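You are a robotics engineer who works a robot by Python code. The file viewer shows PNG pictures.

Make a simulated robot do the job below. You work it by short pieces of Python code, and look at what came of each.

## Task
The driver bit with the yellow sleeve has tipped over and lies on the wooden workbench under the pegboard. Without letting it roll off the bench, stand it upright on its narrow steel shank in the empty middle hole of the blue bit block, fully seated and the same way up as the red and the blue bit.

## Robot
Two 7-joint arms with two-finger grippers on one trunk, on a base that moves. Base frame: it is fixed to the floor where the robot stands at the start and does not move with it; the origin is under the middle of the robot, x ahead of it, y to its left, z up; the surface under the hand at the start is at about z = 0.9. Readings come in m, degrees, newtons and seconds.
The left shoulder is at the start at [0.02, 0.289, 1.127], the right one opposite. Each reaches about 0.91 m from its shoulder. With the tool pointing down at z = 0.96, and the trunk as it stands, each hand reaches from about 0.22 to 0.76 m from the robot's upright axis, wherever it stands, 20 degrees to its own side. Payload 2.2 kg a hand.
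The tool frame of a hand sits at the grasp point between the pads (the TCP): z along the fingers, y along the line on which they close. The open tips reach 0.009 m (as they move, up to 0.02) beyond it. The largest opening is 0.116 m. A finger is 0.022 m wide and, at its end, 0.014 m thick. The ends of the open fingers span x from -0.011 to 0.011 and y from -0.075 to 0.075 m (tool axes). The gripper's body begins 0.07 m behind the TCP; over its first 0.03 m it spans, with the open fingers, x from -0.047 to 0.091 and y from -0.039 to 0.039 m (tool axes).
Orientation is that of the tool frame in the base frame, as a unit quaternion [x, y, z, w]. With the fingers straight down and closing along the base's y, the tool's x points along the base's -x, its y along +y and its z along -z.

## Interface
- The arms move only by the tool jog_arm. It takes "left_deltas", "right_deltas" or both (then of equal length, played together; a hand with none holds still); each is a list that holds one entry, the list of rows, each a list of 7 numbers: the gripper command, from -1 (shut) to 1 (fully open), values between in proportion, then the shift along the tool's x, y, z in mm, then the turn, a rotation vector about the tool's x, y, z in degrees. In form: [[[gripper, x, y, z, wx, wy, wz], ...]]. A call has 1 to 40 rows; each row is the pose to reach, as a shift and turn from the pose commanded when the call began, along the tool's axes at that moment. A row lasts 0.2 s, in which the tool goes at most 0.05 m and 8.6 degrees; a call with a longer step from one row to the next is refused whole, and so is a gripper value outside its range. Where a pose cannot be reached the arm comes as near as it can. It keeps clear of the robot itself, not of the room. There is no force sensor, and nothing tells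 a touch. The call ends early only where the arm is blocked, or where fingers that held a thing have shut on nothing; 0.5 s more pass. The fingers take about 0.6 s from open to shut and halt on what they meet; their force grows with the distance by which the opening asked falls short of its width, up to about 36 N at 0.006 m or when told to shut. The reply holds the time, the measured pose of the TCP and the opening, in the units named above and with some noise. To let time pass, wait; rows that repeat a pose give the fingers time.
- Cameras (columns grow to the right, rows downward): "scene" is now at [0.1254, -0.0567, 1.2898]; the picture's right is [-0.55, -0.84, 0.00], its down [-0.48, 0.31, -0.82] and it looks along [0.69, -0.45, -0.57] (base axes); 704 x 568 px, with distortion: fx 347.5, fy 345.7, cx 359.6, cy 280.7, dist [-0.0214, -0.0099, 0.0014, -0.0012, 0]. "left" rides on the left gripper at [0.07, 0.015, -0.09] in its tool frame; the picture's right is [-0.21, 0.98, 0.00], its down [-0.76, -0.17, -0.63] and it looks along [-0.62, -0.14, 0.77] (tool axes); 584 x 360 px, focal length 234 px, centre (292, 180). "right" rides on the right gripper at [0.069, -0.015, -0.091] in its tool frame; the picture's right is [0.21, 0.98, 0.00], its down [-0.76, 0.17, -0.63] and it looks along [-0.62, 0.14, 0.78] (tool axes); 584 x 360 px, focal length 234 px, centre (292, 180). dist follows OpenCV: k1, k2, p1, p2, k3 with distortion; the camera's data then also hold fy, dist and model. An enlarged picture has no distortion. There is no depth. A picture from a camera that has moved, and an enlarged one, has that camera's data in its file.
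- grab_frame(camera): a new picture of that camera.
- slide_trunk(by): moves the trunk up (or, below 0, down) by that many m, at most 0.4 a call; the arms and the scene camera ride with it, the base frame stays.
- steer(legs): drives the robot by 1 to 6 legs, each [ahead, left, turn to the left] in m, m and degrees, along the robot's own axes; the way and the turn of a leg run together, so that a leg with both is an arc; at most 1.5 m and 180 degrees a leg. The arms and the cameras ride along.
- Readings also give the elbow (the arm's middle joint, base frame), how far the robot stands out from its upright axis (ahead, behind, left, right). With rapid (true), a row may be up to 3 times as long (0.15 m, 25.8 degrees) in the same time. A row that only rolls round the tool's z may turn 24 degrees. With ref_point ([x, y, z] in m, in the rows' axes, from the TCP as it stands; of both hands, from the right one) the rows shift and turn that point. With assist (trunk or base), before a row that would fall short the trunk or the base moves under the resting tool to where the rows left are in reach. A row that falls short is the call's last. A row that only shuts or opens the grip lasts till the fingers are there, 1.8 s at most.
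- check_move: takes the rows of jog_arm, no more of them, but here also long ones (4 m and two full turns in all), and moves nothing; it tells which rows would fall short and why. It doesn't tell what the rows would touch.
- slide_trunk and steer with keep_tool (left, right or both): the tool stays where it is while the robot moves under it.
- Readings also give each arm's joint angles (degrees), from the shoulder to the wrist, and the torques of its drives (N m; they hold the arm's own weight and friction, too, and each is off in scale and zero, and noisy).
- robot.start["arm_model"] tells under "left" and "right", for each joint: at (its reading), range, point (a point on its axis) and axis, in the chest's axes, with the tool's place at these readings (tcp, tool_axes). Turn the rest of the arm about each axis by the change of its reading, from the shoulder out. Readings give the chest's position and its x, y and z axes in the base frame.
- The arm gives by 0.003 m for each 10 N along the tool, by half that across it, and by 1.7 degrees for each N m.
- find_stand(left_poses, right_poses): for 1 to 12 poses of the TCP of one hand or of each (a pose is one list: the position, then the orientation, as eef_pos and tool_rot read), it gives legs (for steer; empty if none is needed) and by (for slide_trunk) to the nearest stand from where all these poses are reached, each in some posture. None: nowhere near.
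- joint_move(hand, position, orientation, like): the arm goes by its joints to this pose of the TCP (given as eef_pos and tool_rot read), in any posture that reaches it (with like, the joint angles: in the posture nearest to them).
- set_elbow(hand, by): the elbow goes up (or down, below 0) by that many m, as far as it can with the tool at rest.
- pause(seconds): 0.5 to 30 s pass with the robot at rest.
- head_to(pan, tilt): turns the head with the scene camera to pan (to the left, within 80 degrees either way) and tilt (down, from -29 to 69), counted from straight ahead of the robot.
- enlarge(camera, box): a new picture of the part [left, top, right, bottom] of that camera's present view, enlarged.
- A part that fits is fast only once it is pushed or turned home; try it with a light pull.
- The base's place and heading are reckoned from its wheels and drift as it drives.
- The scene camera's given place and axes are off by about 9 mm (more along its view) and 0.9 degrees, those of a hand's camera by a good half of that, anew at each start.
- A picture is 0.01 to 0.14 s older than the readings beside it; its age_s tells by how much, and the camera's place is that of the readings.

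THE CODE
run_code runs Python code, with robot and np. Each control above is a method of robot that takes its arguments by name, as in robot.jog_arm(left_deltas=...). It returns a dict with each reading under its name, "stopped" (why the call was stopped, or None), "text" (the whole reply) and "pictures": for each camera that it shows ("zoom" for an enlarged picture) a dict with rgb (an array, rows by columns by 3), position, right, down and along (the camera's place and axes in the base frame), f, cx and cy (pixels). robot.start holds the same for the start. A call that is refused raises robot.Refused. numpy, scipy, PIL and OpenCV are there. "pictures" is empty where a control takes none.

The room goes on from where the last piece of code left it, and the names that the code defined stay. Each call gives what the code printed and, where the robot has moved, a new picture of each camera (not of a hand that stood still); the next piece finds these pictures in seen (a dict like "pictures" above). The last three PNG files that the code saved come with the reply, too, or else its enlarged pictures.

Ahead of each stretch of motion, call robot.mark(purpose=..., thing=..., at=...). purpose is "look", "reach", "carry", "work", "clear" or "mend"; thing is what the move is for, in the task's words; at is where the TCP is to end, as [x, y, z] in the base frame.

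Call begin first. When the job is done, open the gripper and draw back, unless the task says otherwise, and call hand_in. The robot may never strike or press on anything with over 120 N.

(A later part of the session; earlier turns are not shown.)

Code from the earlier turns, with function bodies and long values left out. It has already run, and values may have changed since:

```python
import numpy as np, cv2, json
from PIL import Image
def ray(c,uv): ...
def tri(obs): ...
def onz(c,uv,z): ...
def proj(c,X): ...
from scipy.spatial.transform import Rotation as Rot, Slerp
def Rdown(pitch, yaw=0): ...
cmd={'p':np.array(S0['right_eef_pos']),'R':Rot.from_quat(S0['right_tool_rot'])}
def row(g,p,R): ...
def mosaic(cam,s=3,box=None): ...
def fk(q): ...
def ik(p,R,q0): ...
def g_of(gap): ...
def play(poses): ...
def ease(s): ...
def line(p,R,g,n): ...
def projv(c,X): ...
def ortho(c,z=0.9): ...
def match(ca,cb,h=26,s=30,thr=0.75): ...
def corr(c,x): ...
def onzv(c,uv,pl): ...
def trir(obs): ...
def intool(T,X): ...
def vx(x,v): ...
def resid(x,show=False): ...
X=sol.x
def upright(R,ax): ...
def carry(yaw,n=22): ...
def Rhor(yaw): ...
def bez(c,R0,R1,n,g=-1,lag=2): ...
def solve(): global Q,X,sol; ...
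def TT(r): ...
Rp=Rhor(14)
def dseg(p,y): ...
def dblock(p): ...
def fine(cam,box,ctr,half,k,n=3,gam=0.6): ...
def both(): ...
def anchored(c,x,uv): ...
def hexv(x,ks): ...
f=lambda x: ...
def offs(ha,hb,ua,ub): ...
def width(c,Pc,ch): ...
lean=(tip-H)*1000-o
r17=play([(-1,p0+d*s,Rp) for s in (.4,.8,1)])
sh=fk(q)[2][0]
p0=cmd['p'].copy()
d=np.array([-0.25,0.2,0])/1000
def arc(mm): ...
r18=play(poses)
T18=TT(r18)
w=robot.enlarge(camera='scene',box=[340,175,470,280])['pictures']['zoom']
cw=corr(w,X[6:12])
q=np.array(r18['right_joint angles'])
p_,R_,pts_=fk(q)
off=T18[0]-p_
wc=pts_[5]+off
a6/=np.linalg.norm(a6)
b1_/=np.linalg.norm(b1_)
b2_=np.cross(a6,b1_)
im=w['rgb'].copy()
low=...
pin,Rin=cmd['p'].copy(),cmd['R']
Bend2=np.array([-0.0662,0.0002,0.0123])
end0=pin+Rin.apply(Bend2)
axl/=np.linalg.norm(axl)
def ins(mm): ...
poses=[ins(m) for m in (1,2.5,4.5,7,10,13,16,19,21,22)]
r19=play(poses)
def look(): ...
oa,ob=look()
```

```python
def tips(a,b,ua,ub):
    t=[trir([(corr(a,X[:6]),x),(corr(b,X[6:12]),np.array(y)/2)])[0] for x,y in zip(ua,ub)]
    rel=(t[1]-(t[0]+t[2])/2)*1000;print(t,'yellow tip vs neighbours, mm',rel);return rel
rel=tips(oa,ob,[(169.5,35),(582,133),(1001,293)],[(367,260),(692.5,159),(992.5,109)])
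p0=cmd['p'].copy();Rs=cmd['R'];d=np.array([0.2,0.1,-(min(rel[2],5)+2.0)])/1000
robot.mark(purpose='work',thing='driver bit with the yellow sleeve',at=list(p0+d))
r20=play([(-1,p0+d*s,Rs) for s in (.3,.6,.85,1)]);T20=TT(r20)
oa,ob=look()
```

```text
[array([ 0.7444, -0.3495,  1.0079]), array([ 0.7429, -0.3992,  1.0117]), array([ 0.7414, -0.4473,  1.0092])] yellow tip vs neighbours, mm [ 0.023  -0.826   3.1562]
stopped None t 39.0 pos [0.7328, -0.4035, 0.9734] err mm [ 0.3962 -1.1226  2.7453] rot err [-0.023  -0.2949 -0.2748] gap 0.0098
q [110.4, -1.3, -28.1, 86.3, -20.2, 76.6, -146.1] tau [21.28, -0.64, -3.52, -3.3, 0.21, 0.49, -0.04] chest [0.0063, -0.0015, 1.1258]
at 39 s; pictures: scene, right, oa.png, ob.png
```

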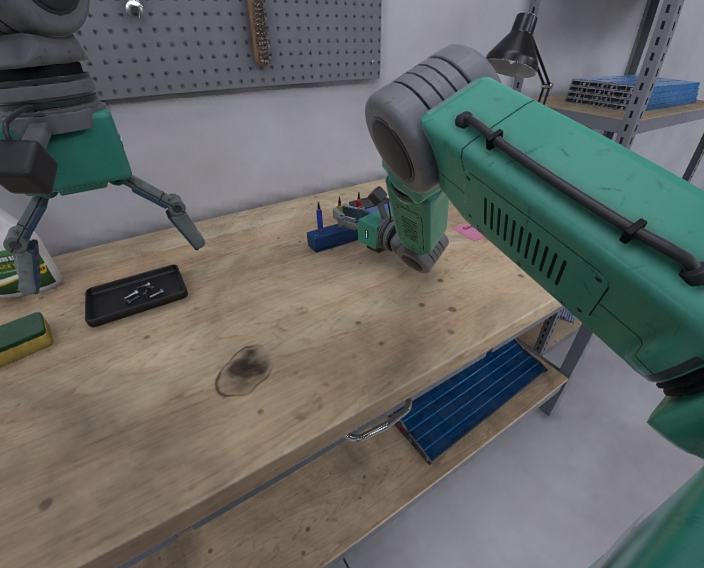

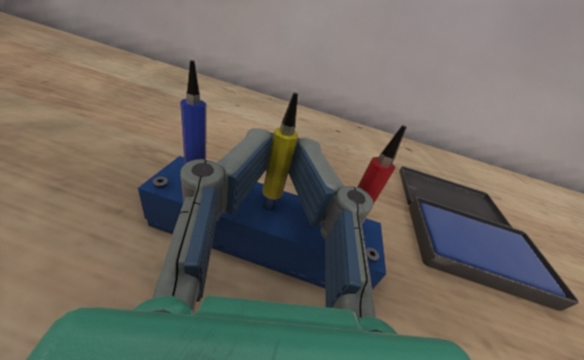

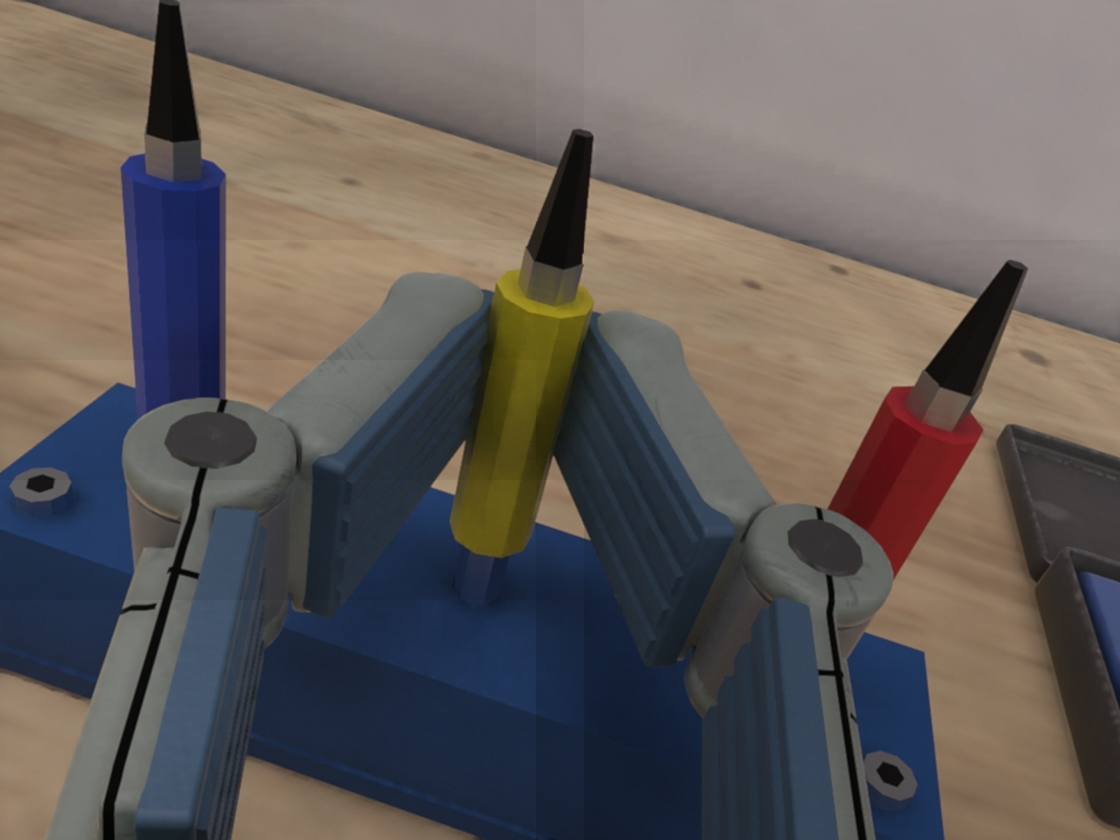

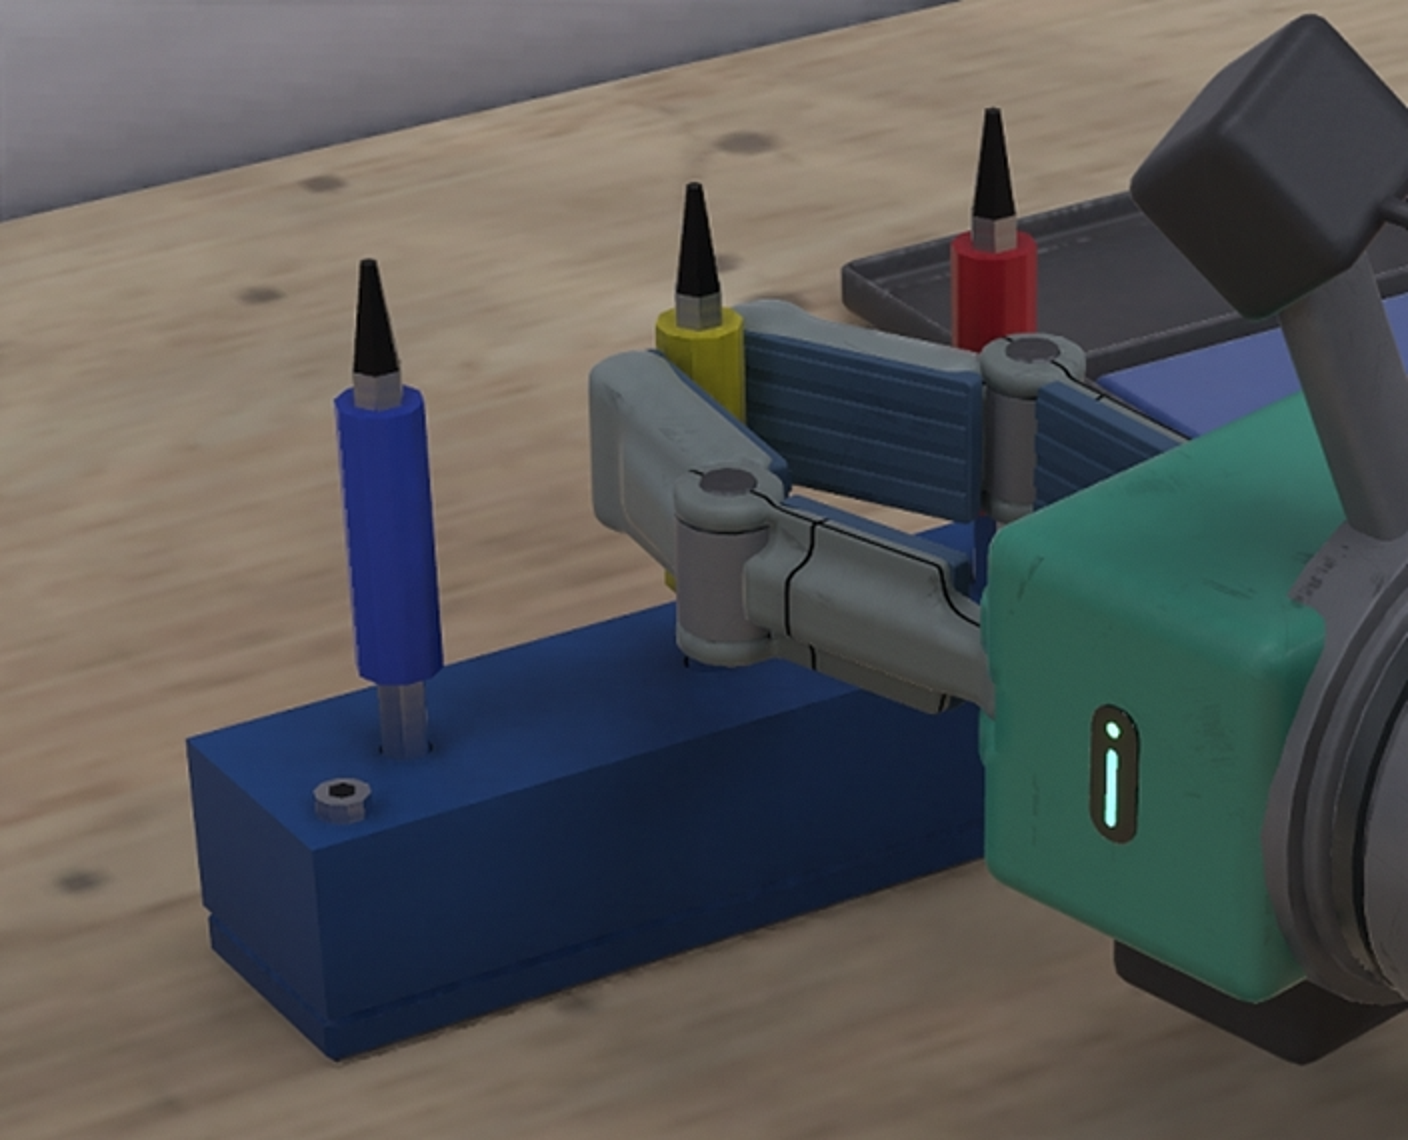

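```python
rel=tips(oa,ob,[(168,3),(582,133),(1016,265)],[(367,262),(694,185),(992.5,111)])
p0=cmd['p'].copy();back=-Rp.apply([0,0,1]);up=np.array([0,0,1.])
g1=g_of(0.026)
poses=[(g1,p0,Rs)]
for b,h,g,t in [(1,1,g1,0),(5,2,g1,0),(14,4,g1,0),(27,9,g1,1),(43,18,g1,3),(60,31,g1,6),(75,47,-0.1,9),(87,63,0.4,12),(95,77,0.8,14),(99,86,1,15),(100,90,1,15)]:
    poses.append((g,p0+back*b/1000+up*h/1000,Rs*Rot.from_rotvec([0,-t,0],degrees=True)))
print(poses[-1][2].apply([0,0,1]))
txt=robot.check_move(right_deltas=[[row(*x) for x in poses]])['text'];print(txt)
if 'every row' in txt and abs(rel[2])<1.5:
    robot.mark(purpose='clear',thing='driver bit with the yellow sleeve',at=list(poses[-1][1]))
    r21=play(poses)
    oa,ob=look()
```

```text
[array([ 0.7455, -0.3501,  1.0069]), array([ 0.7443, -0.4001,  1.0072]), array([ 0.744 , -0.4489,  1.0077])] yellow tip vs neighbours, mm [-0.4561 -0.5992 -0.0732]
[ 0.9421  0.2356 -0.2386]
every row is in reach
stopped None t 42.5 pos [0.6351, -0.4271, 1.063] err mm [-0.2742 -0.5304  2.3453] rot err [-0.2027  0.1486 -0.0053] gap 0.1143
q [130.7, -7.6, -38.7, 109.7, -40.4, 73.1, -135.0] tau [20.11, -1.88, -4.71, -4.92, 0.76, 0.76, -0.02] chest [0.0061, -0.0016, 1.1256]
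at 42 s; pictures: scene, right, oa.png, ob.png
```

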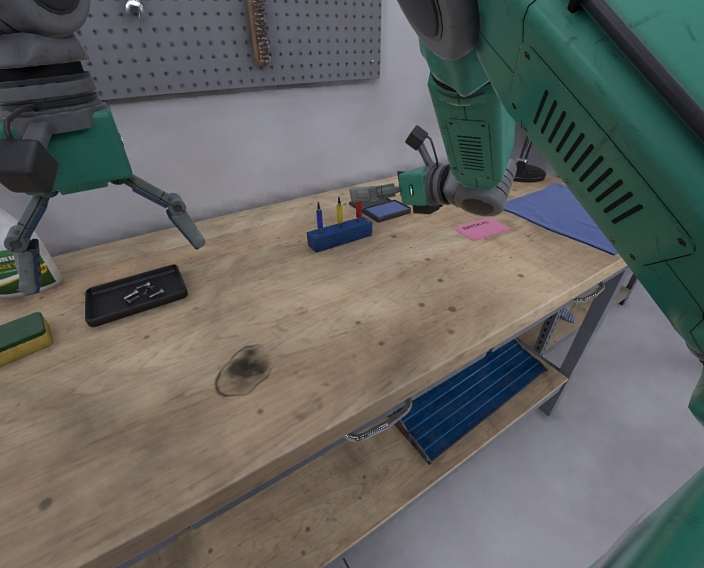

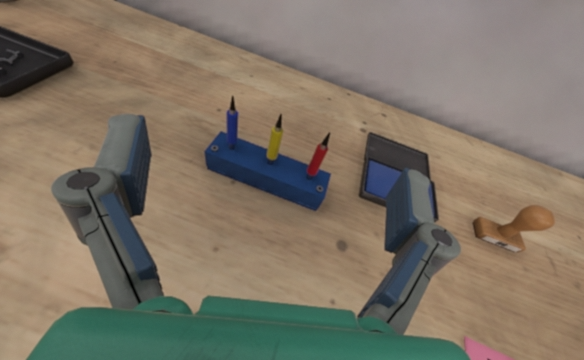

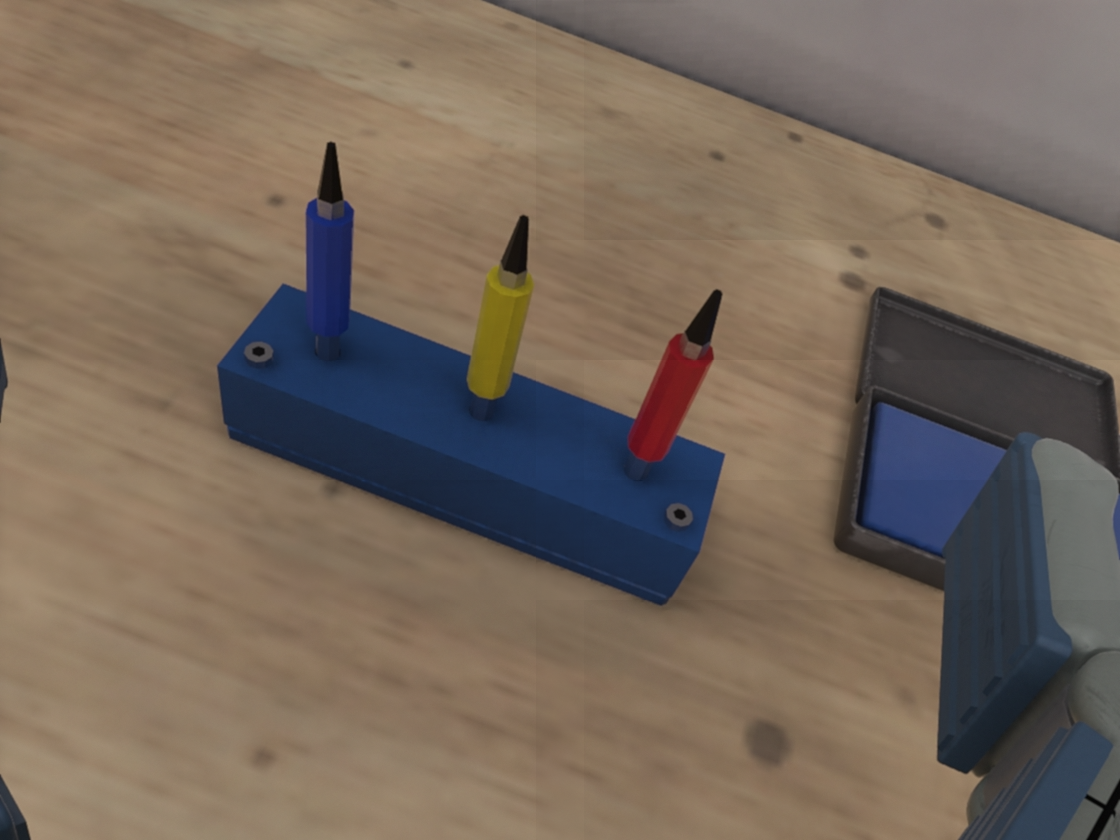

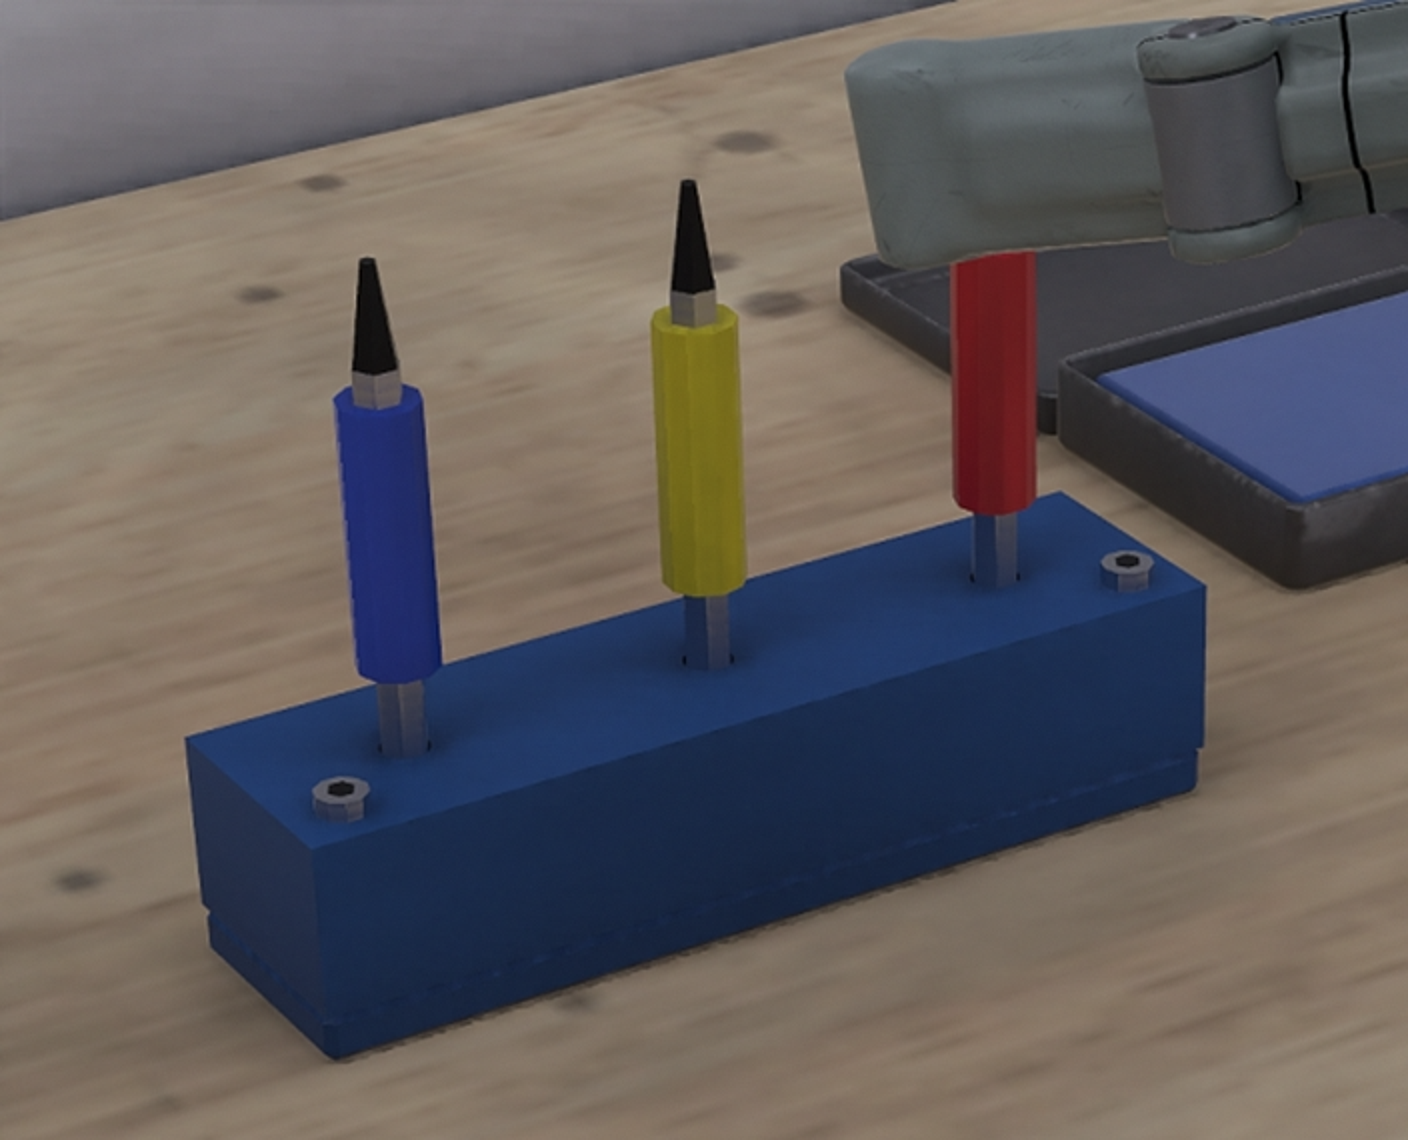

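Request:
hand_in()

```text
Handed in.
```

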